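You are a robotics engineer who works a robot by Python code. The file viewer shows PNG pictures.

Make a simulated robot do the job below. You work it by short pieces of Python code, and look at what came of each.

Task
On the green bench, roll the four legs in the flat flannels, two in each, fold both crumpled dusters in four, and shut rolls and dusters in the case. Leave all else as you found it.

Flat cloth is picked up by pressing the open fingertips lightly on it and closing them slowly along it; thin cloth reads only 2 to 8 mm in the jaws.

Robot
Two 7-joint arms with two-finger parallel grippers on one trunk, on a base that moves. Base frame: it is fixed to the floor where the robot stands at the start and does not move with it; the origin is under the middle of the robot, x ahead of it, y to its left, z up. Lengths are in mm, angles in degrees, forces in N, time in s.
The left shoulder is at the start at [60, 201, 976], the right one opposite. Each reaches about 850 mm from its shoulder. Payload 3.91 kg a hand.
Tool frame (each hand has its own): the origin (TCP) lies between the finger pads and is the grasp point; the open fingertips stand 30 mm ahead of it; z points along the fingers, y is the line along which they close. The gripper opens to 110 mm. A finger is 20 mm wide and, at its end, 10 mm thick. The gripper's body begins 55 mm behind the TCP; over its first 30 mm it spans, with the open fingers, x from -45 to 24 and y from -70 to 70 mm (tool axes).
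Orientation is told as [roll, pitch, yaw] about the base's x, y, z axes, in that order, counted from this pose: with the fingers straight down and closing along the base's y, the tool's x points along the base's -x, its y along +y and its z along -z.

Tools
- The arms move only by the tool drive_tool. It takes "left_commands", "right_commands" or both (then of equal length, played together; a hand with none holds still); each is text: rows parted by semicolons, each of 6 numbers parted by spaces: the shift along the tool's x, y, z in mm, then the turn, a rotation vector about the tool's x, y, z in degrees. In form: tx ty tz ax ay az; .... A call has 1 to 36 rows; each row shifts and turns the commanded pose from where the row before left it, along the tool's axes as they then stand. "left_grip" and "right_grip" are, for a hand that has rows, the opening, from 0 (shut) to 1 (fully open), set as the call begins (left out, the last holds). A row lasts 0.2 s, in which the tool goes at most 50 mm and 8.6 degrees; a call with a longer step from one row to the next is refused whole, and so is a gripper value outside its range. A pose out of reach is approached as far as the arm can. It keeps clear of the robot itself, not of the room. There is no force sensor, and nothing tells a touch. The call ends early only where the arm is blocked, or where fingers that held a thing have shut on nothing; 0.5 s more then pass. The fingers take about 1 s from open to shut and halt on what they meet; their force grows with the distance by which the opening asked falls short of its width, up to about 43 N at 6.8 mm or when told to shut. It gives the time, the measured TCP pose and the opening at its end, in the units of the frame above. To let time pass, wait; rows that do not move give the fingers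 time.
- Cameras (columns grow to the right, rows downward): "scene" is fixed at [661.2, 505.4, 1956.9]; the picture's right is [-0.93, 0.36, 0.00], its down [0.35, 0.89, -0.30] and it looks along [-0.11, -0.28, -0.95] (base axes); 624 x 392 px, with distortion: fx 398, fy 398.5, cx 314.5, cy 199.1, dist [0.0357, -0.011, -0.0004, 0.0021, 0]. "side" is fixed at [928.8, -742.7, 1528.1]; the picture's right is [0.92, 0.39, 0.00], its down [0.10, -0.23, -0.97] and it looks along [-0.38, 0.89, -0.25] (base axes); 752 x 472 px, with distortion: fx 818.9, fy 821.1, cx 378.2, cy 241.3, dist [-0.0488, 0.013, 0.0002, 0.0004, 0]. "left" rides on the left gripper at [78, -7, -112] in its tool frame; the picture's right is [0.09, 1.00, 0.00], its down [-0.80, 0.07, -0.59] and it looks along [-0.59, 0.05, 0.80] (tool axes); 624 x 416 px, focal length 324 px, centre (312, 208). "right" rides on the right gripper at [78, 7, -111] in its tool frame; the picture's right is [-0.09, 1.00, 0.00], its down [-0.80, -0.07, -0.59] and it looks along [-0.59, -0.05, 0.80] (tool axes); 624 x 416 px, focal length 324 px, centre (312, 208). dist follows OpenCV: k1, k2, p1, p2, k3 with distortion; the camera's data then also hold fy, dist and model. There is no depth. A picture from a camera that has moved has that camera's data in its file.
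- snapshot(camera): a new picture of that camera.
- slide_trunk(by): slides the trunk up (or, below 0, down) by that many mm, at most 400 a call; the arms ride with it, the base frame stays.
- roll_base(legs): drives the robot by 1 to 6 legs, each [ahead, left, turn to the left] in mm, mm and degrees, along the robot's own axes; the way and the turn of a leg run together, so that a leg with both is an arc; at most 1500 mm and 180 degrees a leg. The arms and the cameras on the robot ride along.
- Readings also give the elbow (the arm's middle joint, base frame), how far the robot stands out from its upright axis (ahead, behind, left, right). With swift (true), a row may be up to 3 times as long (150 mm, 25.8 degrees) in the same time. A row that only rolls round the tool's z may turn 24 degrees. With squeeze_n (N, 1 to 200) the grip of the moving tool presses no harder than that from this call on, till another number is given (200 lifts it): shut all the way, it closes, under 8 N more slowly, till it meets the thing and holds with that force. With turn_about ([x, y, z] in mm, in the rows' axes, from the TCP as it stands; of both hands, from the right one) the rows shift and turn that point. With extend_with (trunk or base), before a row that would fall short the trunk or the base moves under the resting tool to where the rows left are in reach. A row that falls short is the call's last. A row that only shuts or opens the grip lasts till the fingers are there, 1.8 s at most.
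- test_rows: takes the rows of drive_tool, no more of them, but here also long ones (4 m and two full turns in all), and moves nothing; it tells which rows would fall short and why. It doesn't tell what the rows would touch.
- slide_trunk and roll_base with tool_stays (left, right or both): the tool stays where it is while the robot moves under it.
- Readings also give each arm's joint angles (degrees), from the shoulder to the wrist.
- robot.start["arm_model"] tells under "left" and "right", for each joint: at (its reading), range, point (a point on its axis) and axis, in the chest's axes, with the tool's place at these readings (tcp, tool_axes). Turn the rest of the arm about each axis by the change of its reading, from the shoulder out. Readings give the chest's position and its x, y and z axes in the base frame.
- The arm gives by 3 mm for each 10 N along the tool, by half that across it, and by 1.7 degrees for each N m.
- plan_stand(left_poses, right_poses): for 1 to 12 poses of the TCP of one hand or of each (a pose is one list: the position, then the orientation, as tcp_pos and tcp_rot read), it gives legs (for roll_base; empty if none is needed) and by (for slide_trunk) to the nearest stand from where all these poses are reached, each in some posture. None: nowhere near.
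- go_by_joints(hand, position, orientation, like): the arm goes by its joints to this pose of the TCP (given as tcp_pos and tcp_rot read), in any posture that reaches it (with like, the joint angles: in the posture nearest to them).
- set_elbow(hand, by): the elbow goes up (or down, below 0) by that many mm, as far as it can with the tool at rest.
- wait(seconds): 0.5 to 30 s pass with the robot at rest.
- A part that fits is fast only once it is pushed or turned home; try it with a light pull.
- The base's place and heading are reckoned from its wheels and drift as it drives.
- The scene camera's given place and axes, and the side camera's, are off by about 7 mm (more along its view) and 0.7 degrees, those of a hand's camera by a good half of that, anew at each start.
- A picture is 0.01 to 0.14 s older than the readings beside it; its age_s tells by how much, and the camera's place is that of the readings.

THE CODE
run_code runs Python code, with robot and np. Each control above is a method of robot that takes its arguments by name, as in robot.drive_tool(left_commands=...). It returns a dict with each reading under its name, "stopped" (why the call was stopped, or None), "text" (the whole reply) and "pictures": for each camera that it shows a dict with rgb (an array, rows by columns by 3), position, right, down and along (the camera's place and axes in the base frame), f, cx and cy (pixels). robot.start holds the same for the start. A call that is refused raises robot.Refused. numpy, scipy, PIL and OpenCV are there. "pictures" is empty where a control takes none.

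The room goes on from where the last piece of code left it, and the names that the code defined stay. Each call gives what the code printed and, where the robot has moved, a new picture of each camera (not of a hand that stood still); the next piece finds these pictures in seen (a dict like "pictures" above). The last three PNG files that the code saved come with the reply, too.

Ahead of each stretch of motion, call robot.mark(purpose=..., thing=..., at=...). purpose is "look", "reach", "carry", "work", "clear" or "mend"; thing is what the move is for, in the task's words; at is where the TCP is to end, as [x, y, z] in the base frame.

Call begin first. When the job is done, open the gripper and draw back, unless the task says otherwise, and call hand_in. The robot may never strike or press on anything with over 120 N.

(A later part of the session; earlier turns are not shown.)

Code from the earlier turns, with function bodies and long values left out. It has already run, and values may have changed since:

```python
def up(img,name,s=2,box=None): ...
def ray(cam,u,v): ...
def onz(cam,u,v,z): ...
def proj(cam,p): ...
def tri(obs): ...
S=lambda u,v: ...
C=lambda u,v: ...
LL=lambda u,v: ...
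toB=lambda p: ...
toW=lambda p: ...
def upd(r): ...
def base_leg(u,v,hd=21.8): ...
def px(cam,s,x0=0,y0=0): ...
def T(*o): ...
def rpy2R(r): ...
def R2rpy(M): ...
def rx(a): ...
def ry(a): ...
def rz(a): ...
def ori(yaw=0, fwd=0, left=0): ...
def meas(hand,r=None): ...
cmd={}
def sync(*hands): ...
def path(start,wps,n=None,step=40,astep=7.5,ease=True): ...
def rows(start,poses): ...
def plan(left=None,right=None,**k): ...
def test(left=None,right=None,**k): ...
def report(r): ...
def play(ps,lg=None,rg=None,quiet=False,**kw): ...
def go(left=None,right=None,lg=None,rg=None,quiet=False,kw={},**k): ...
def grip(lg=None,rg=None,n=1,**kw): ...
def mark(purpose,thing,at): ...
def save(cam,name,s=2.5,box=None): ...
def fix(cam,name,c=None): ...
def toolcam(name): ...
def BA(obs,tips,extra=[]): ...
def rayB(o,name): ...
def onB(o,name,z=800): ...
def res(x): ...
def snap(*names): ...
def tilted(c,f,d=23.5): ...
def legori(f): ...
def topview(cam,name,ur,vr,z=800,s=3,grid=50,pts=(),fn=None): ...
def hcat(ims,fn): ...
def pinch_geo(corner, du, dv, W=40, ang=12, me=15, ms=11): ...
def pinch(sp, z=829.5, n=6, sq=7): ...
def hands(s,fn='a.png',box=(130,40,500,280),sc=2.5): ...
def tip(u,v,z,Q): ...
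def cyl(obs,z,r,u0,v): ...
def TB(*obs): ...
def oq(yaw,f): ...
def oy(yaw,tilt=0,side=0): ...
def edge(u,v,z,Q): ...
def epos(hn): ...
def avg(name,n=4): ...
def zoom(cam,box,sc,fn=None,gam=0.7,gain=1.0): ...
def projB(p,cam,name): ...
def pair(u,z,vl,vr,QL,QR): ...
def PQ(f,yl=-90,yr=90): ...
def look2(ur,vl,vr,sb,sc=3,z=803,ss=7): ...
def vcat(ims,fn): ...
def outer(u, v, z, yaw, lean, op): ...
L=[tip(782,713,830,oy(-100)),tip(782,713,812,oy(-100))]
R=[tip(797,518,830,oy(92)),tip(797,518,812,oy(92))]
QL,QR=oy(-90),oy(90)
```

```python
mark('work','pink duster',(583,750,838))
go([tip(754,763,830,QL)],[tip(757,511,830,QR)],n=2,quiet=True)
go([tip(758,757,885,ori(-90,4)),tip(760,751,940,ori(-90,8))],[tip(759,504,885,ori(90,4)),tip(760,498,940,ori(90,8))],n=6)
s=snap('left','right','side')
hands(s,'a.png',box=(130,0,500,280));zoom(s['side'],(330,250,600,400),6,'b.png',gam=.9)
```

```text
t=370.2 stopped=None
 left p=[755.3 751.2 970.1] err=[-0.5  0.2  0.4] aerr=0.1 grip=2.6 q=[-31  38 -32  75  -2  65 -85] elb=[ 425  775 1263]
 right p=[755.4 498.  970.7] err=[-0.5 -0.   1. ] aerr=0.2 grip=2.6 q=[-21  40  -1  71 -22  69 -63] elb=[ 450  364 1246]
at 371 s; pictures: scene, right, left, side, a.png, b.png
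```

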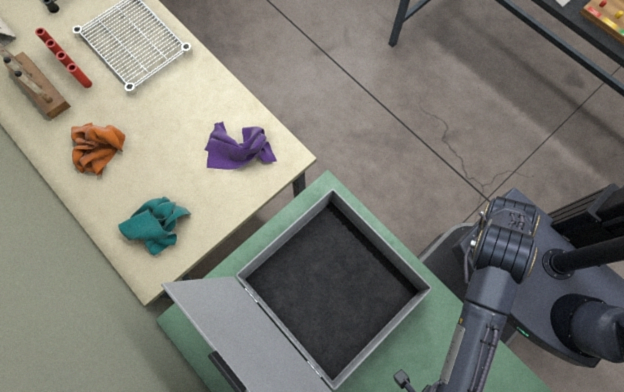

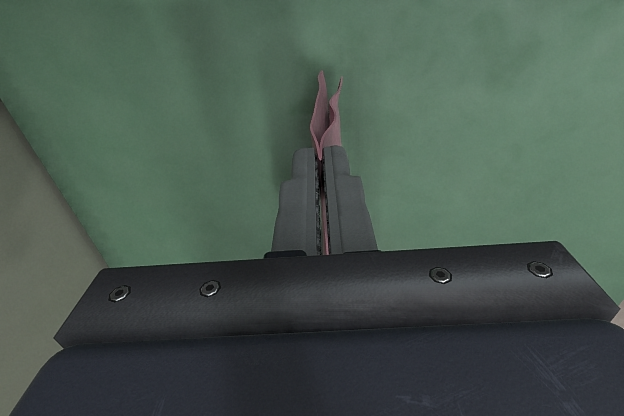

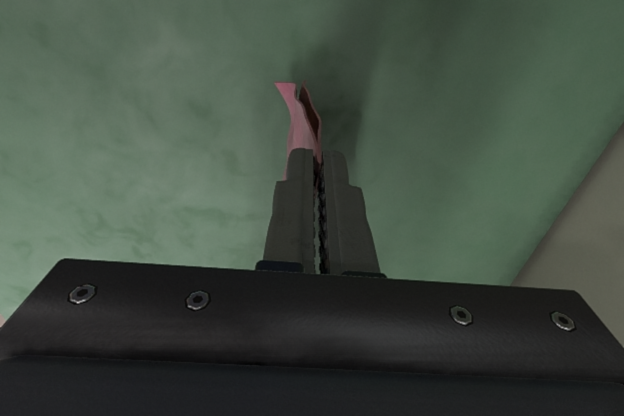

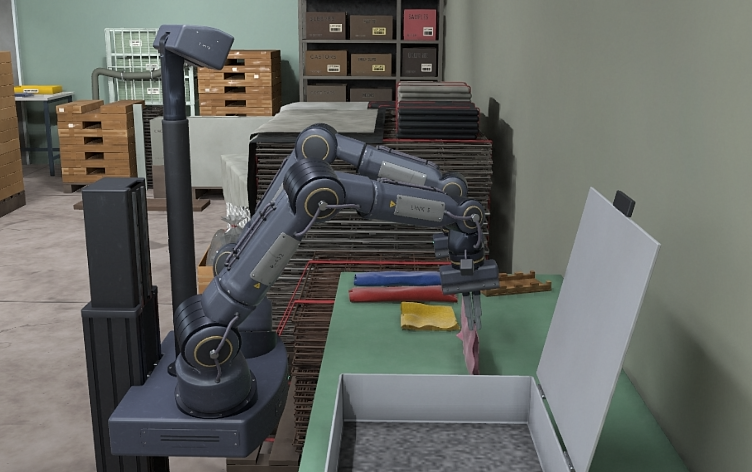

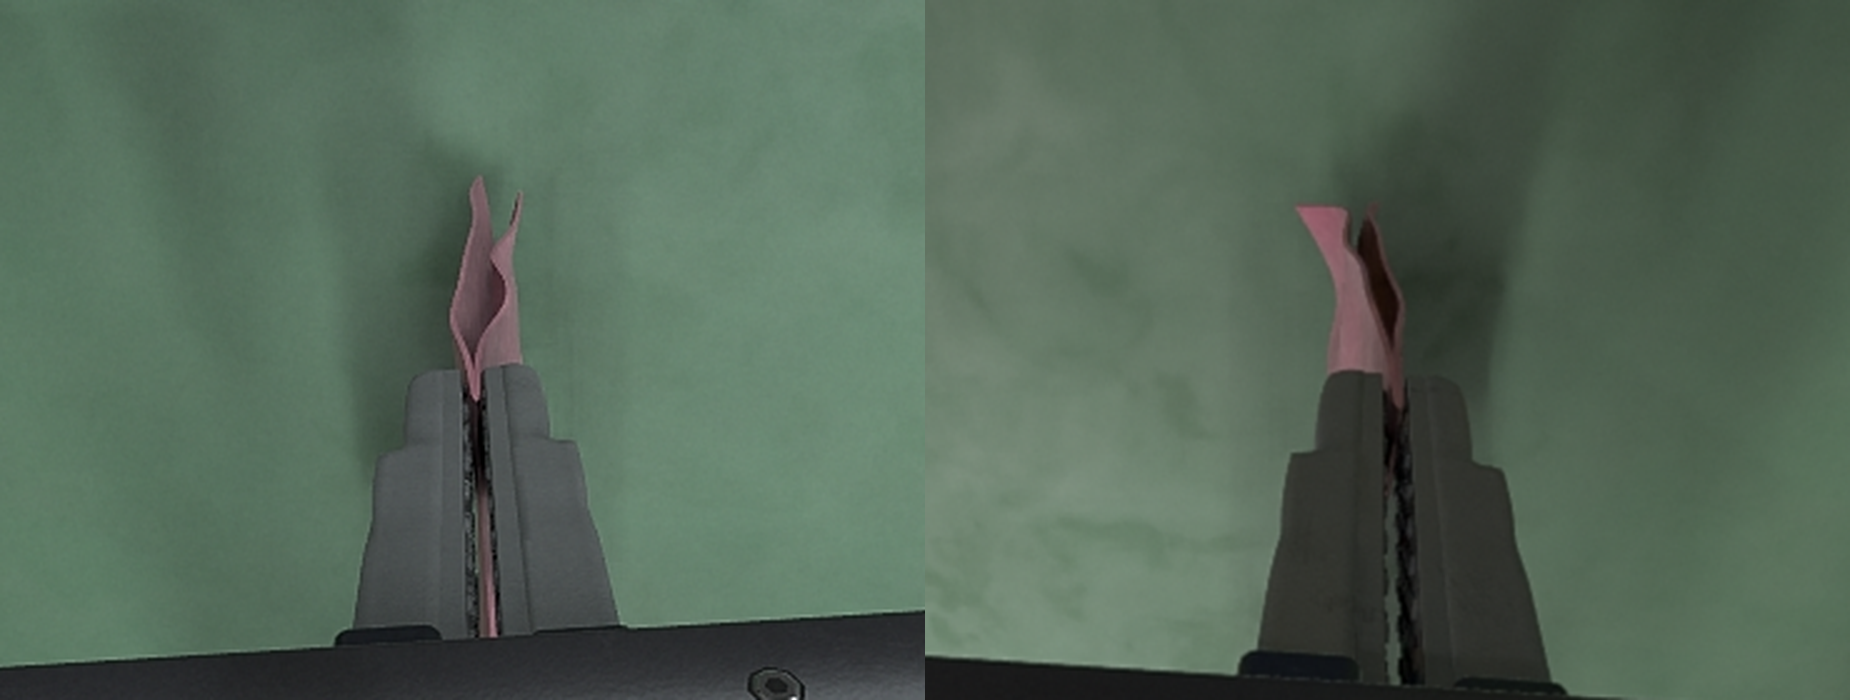

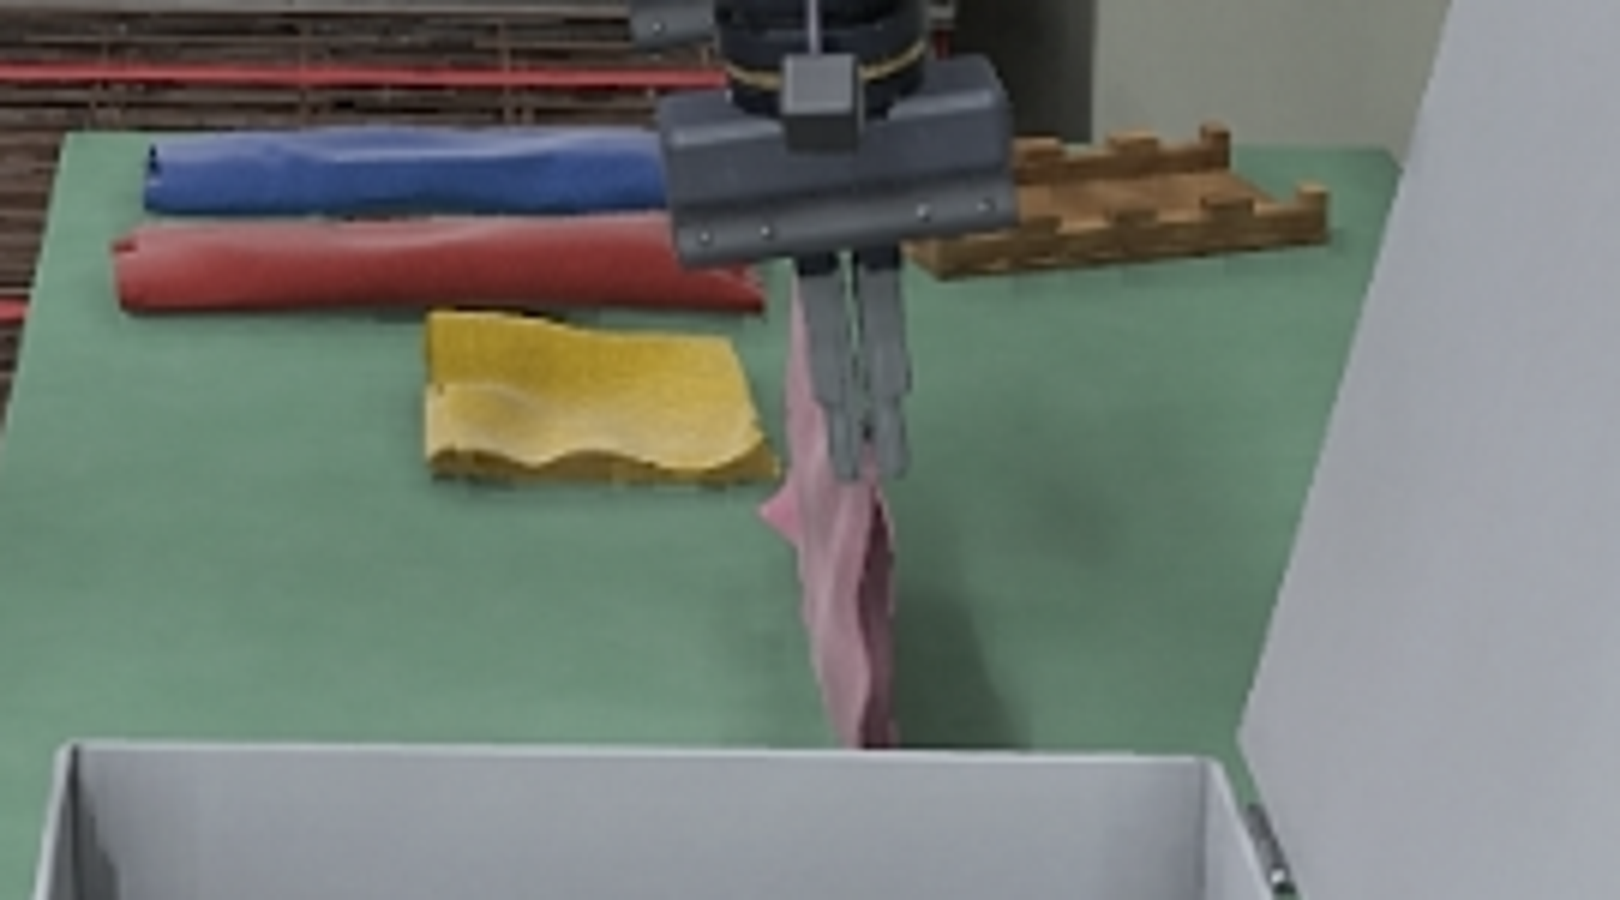

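```python
W=[(738,921,12),(692,903,18),(646,863,25),(613,826,31),(598,813,35)]
L=[tip(u,750,z,ori(-90,f)) for u,z,f in W];R=[tip(u,497,z,ori(90,f)) for u,z,f in W]
print(test(L,R,step=22)[:200])
go(L,R,step=22)
s=look2((560,800),(600,830),(420,650),(330,290,600,400),sc=4,ss=6)
```

```text
every row is in reach
t=374.9 stopped=None
 left p=[580.9 750.3 836.9] err=[ 0.1  0.3 -0.7] aerr=0.1 grip=2.6 q=[-61  36 -59 141 -20 -15 -59] elb=[ 345  710 1292]
 right p=[581.  497.3 837.8] err=[0.2 0.3 0.2] aerr=0.1 grip=2.6 q=[ -54   34  -28  136 -114   20   49] elb=[ 358  427 1292]
at 375 s; pictures: scene, right, left, side, a.png, b.png
```

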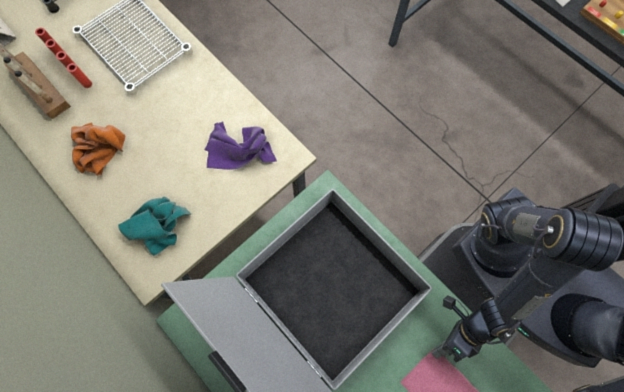

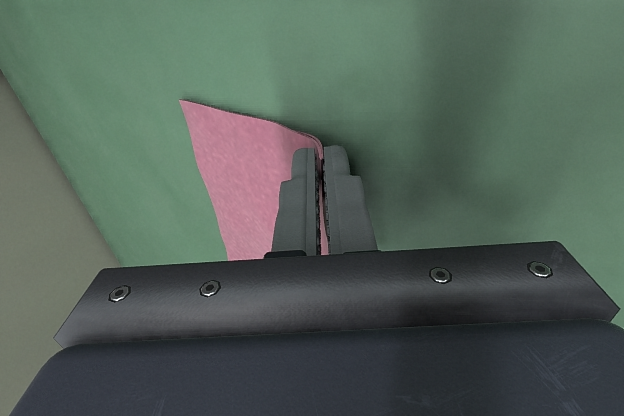

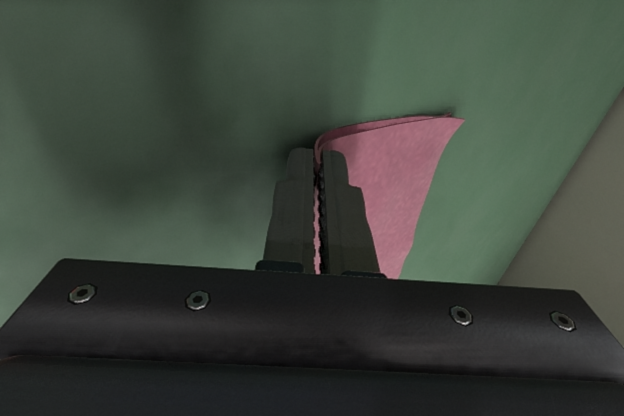

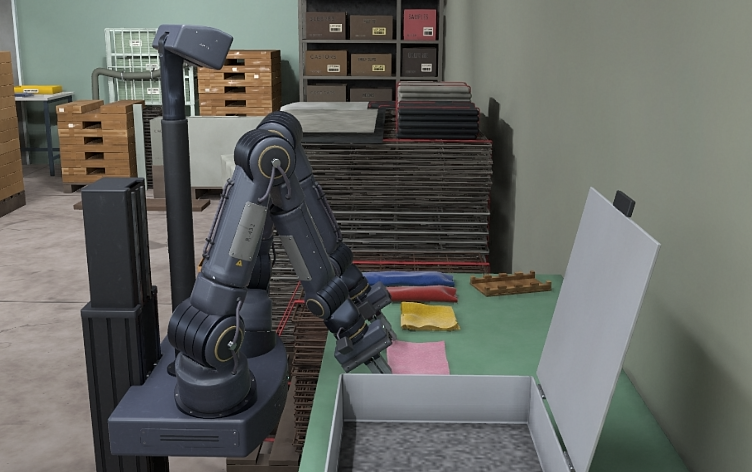

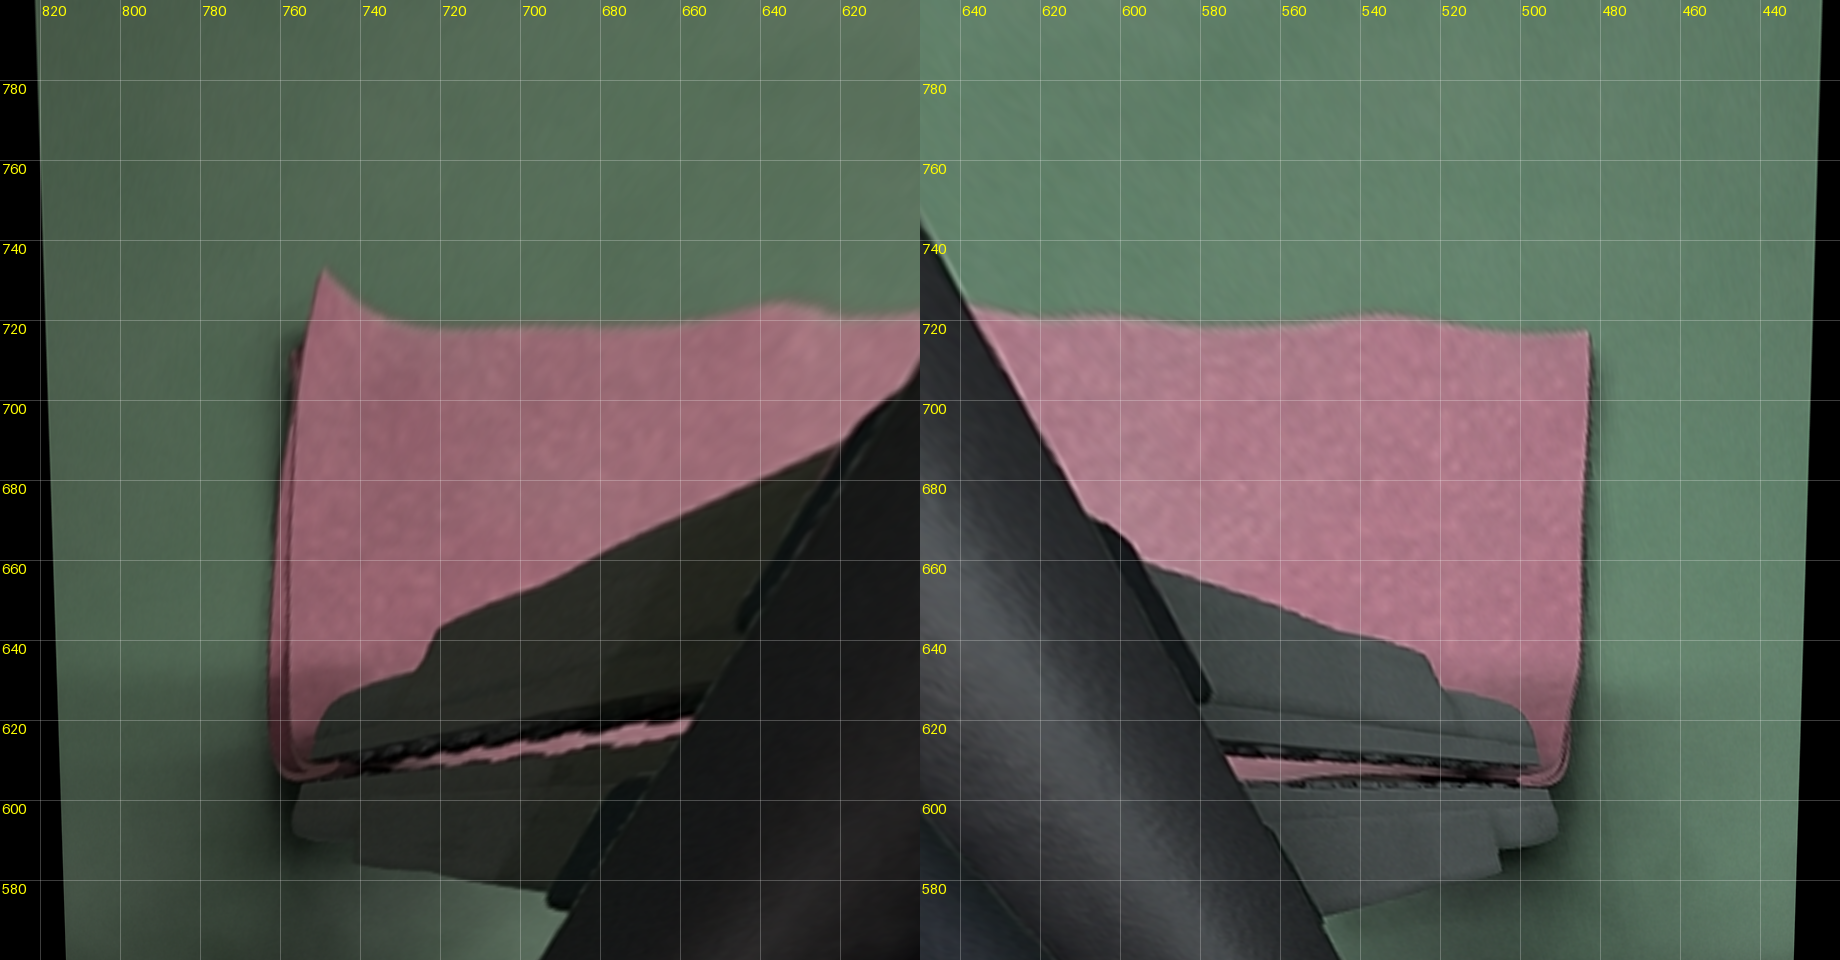

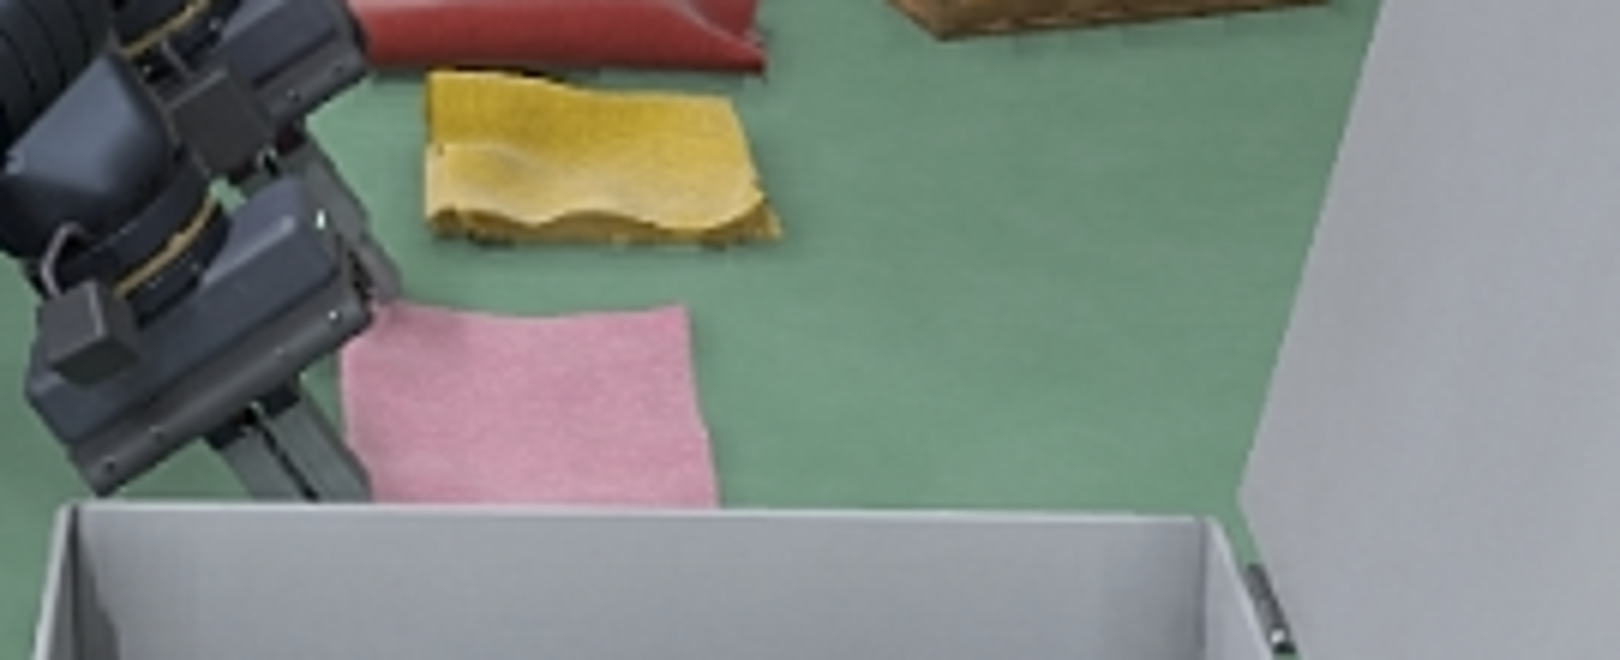

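```python
mark('clear','pink duster',(565,750,885))
grip(16,16,n=1)
def back(h,d,dz=0):
    p,Q=cmd[h];return (p-d*Q[:,2]+np.array([0,0,dz]),Q)
go([back('left',30,5)],[back('right',30,5)],n=2,quiet=True)
mark('reach','pink duster',(655,622,900))
L=[tip(590,775,880,ori(-80,26)),tip(640,880,930,ori(-45,12)),tip(690,985,935,ori(0,0))]
R=[tip(590,510,875,ori(80,26)),tip(630,570,895,ori(45,12)),tip(655,622,880,ori(0,0))]
print(test(L,R,step=35)[:400])
```

```text
t=376.0 stopped=None
 left p=[580.7 750.5 836.7] err=[-0.   0.5 -0.9] aerr=0.0 grip=15.7 q=[-61  36 -59 141 -20 -15 -59] elb=[ 345  710 1292]
 right p=[581.3 497.3 837.5] err=[ 0.6  0.3 -0.1] aerr=0.1 grip=15.7 q=[ -54   34  -28  136 -114   20   48] elb=[ 358  427 1292]
every row is in reach
at 377 s; pictures: scene, right, left, side
```

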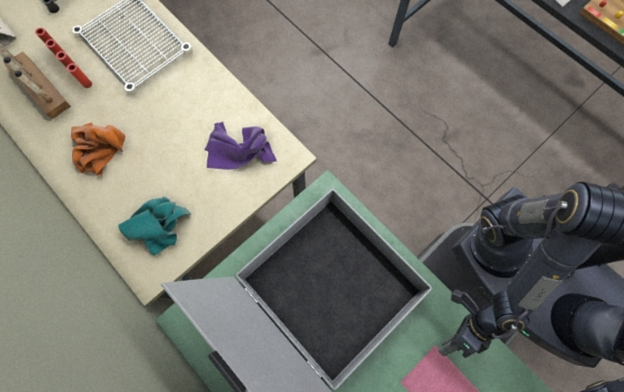

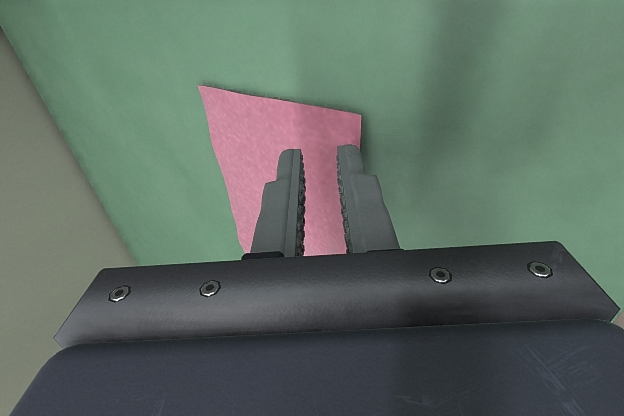

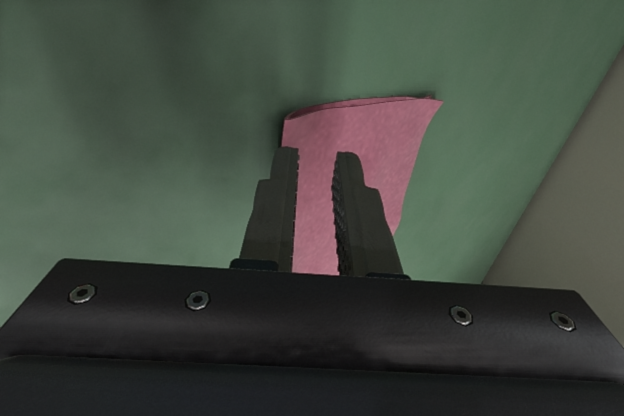

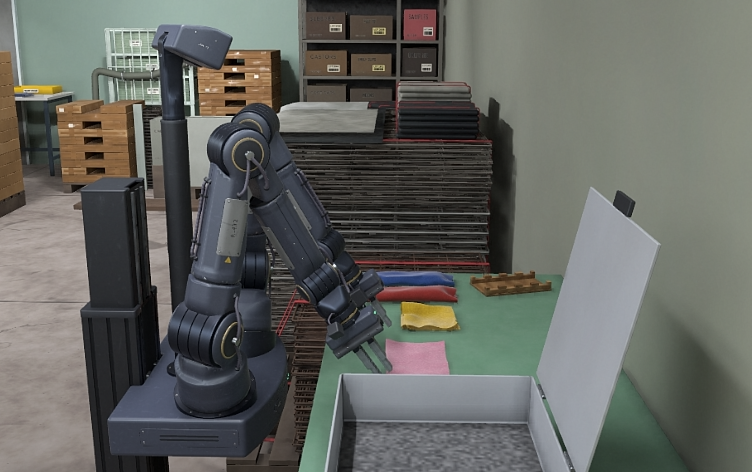

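```python
L=[tip(590,780,880,ori(-80,26)),tip(640,895,930,ori(-45,12)),tip(690,1020,940,ori(0,0))]
R=[tip(590,510,875,ori(80,26)),tip(630,570,895,ori(45,12)),tip(655,622,880,ori(0,0))]
go(L,R,lg=50,rg=100,step=35)
s=snap('left','right','side')
a=topview(s['right'],'right',(540,780),(460,790),z=804,s=5,grid=20,fn='a.png')
b=topview(s['left'],'left',(560,820),(790,1130),z=808,s=5,grid=20,fn='b.png')
zoom(s['side'],(330,250,600,400),6,'c.png',gam=.9)
```

```text
t=381.1 stopped=None
 left p=[ 689.7 1021.5  969.2] err=[-0.3  1.5 -0.8] aerr=0.2 grip=49.6 q=[-15  41 -67  68  23  79 -43] elb=[ 461  814 1236]
 right p=[655.5 621.9 910.6] err=[ 0.5 -0.1  0.6] aerr=0.2 grip=99.8 q=[-48  48 -22  81  -1  64  32] elb=[ 415  474 1254]
at 381 s; pictures: scene, right, left, side, a.png, b.png, c.png
```

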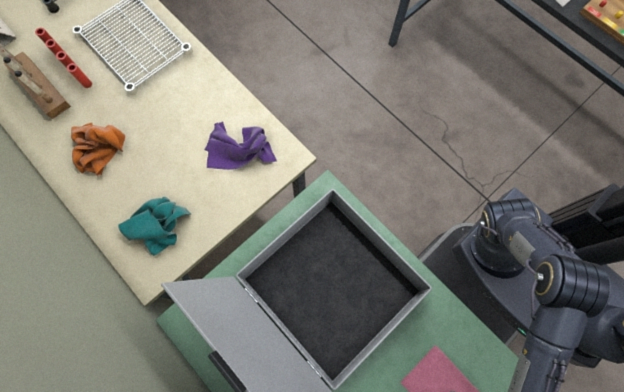

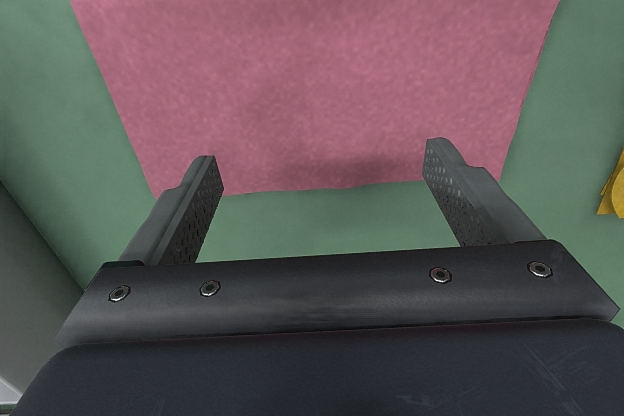

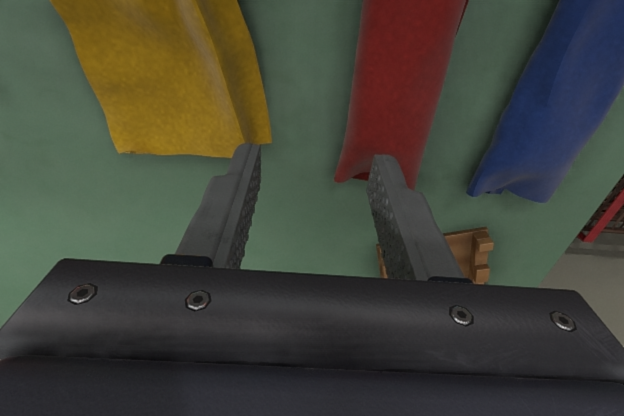

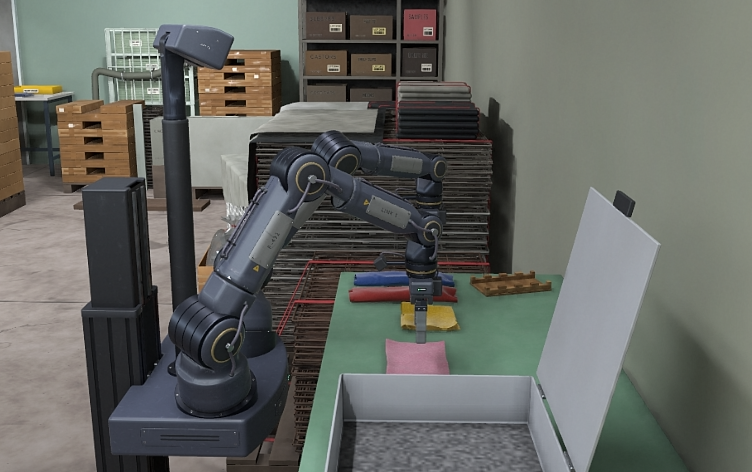

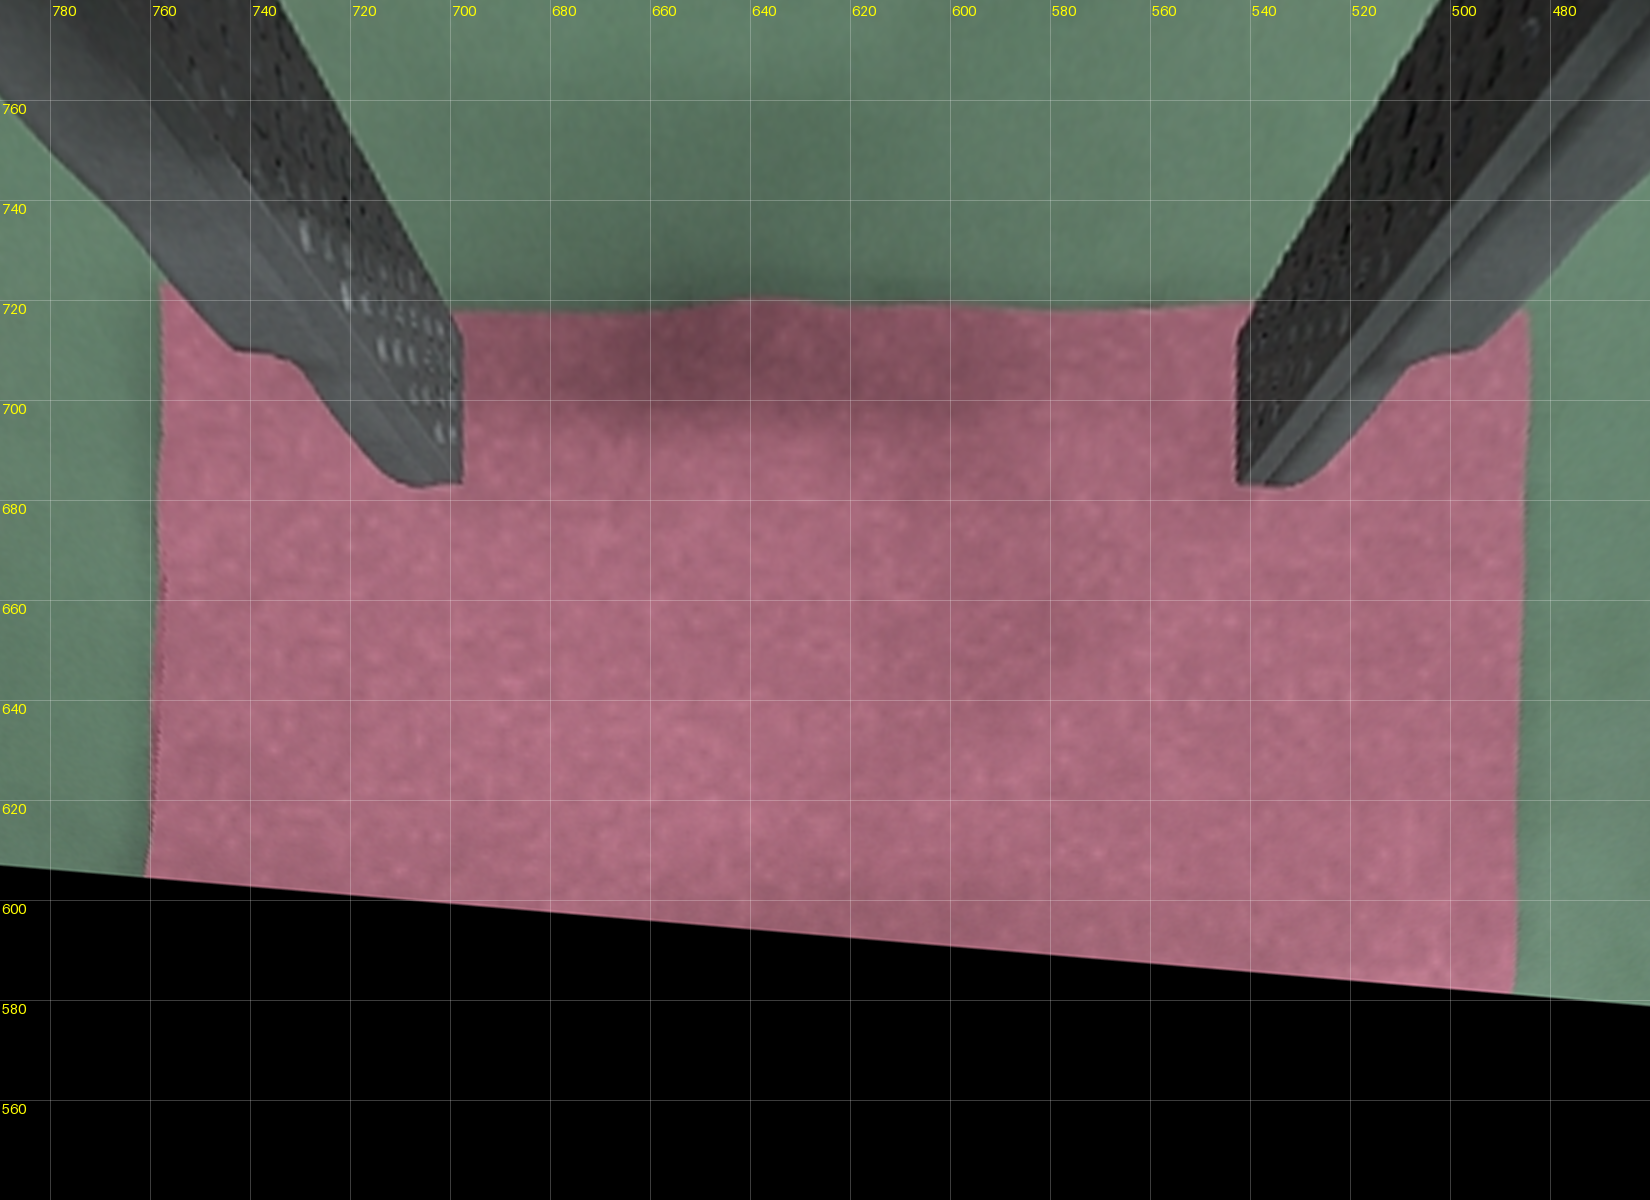

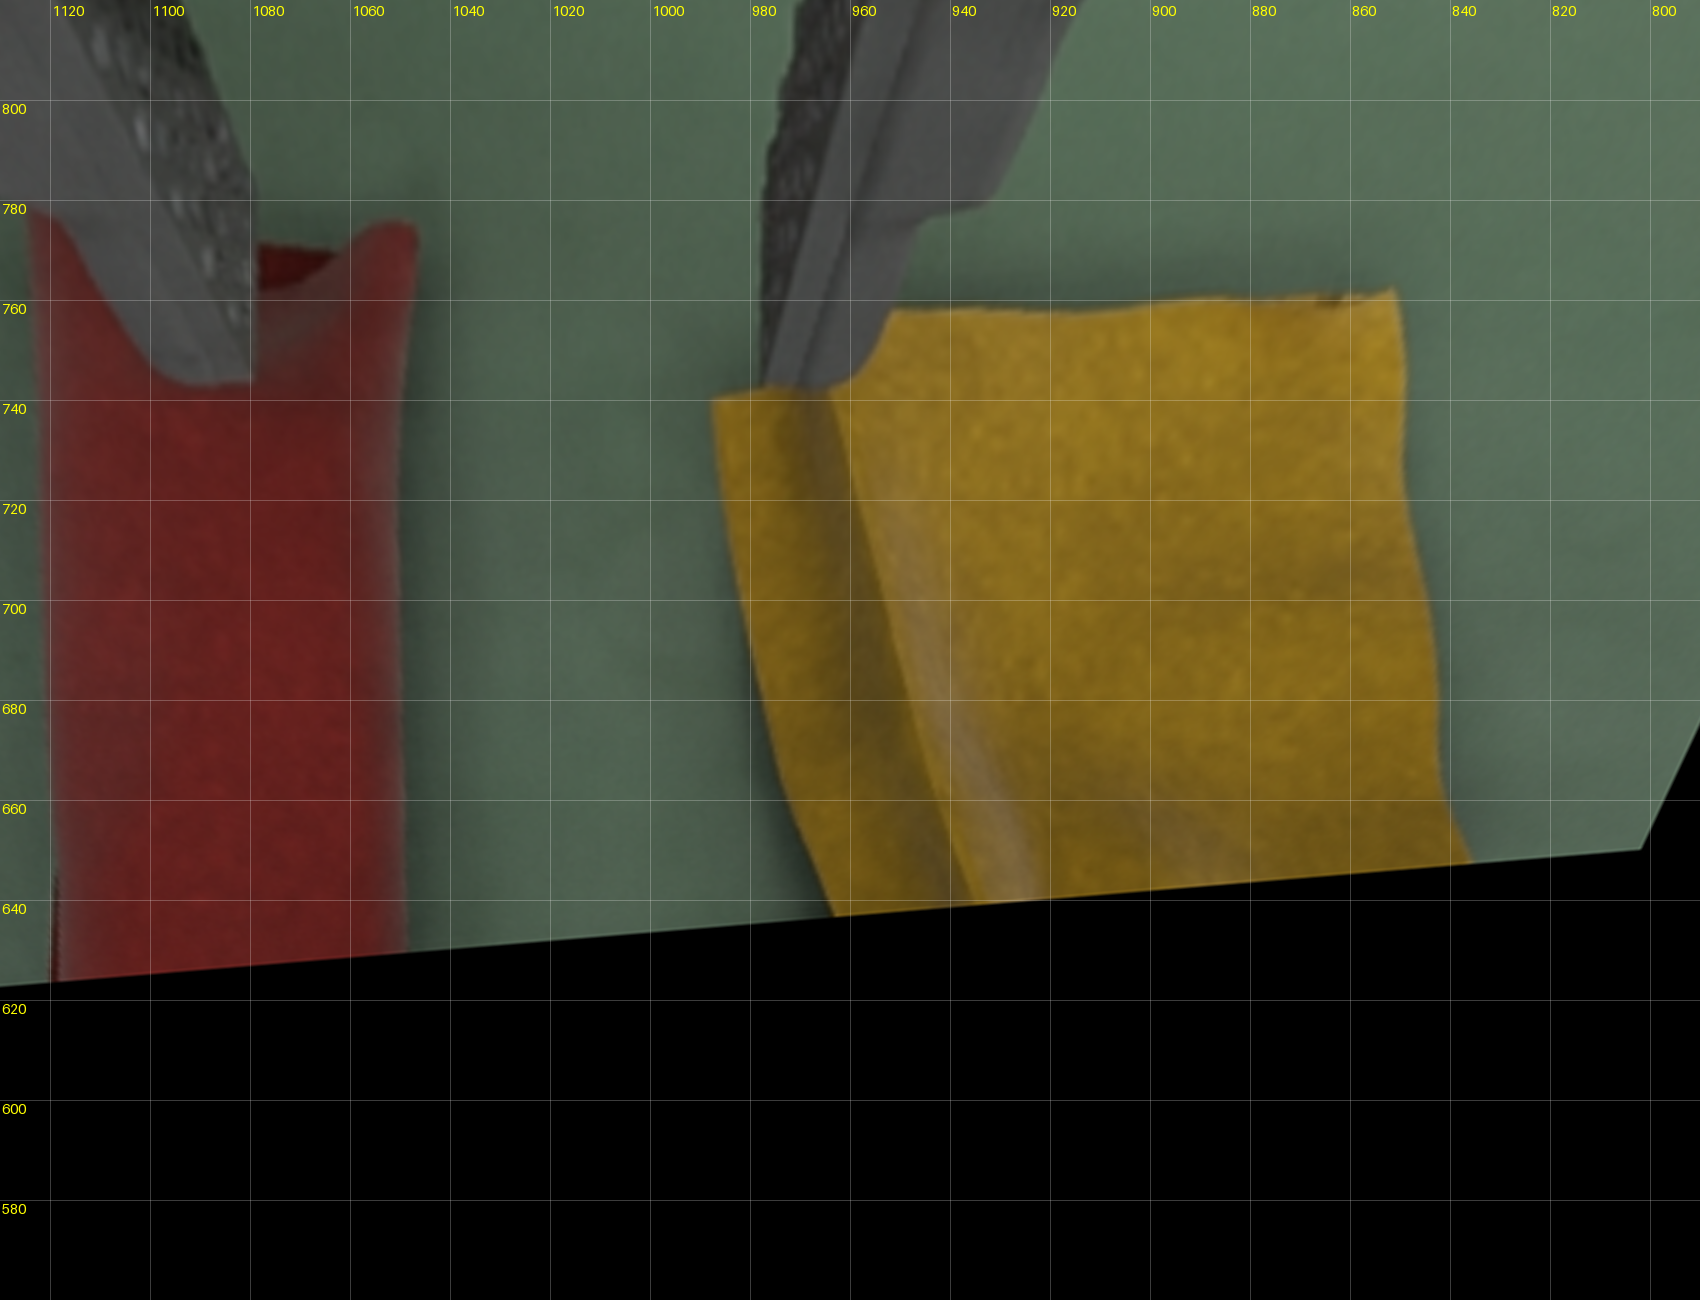

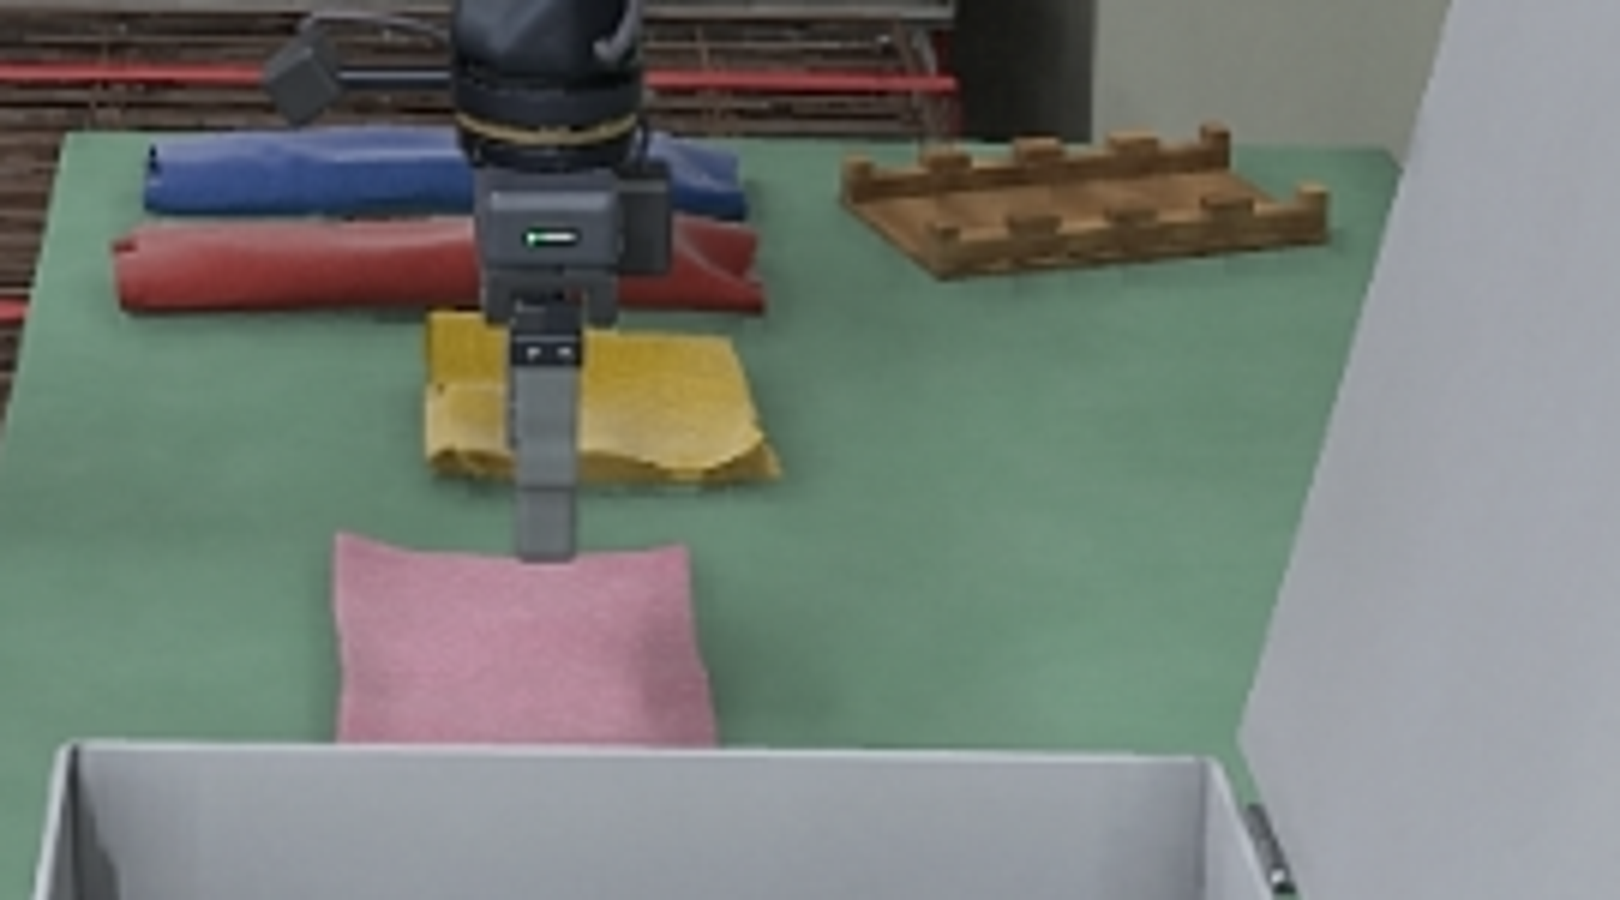

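```python
mark('reach','pink duster',(651,623,829))
Q=ori(-1.5)
go(None,[tip(651,623,840,Q),tip(651,623,814,Q)],rg=80,step=25,quiet=True)
go(None,[tip(651,623,798.8,Q)],n=3)
grip(None,0,n=1,squeeze_n=22)
s=snap('left','right','side')
zoom(s['right'],(100,0,540,290),4,'a.png',gam=.9)
zoom(s['side'],(330,290,600,400),6,'c.png',gam=.9)
```

```text
t=383.5 stopped=None
 left p=[ 689.5 1021.5  969.1] err=[-0.5  1.5 -0.9] aerr=0.2 grip=49.6 q=[-15  41 -67  68  23  79 -43] elb=[ 461  814 1236]
 right p=[651.2 623.5 832.4] err=[0.2 0.5 3.6] aerr=0.3 grip=79.0 q=[-46  54 -21  87   0  52  33] elb=[ 439  493 1230]
t=387.2 stopped=None
 left p=[ 689.6 1021.4  969.3] err=[-0.4  1.4 -0.7] aerr=0.3 grip=49.6 q=[-15  41 -67  68  23  79 -43] elb=[ 461  814 1236]
 right p=[651.3 623.3 832.4] err=[0.3 0.3 3.6] aerr=0.5 grip=13.1 q=[-46  54 -21  87  -1  52  33] elb=[ 439  493 1230]
at 387 s; pictures: scene, right, side, a.png, c.png
```

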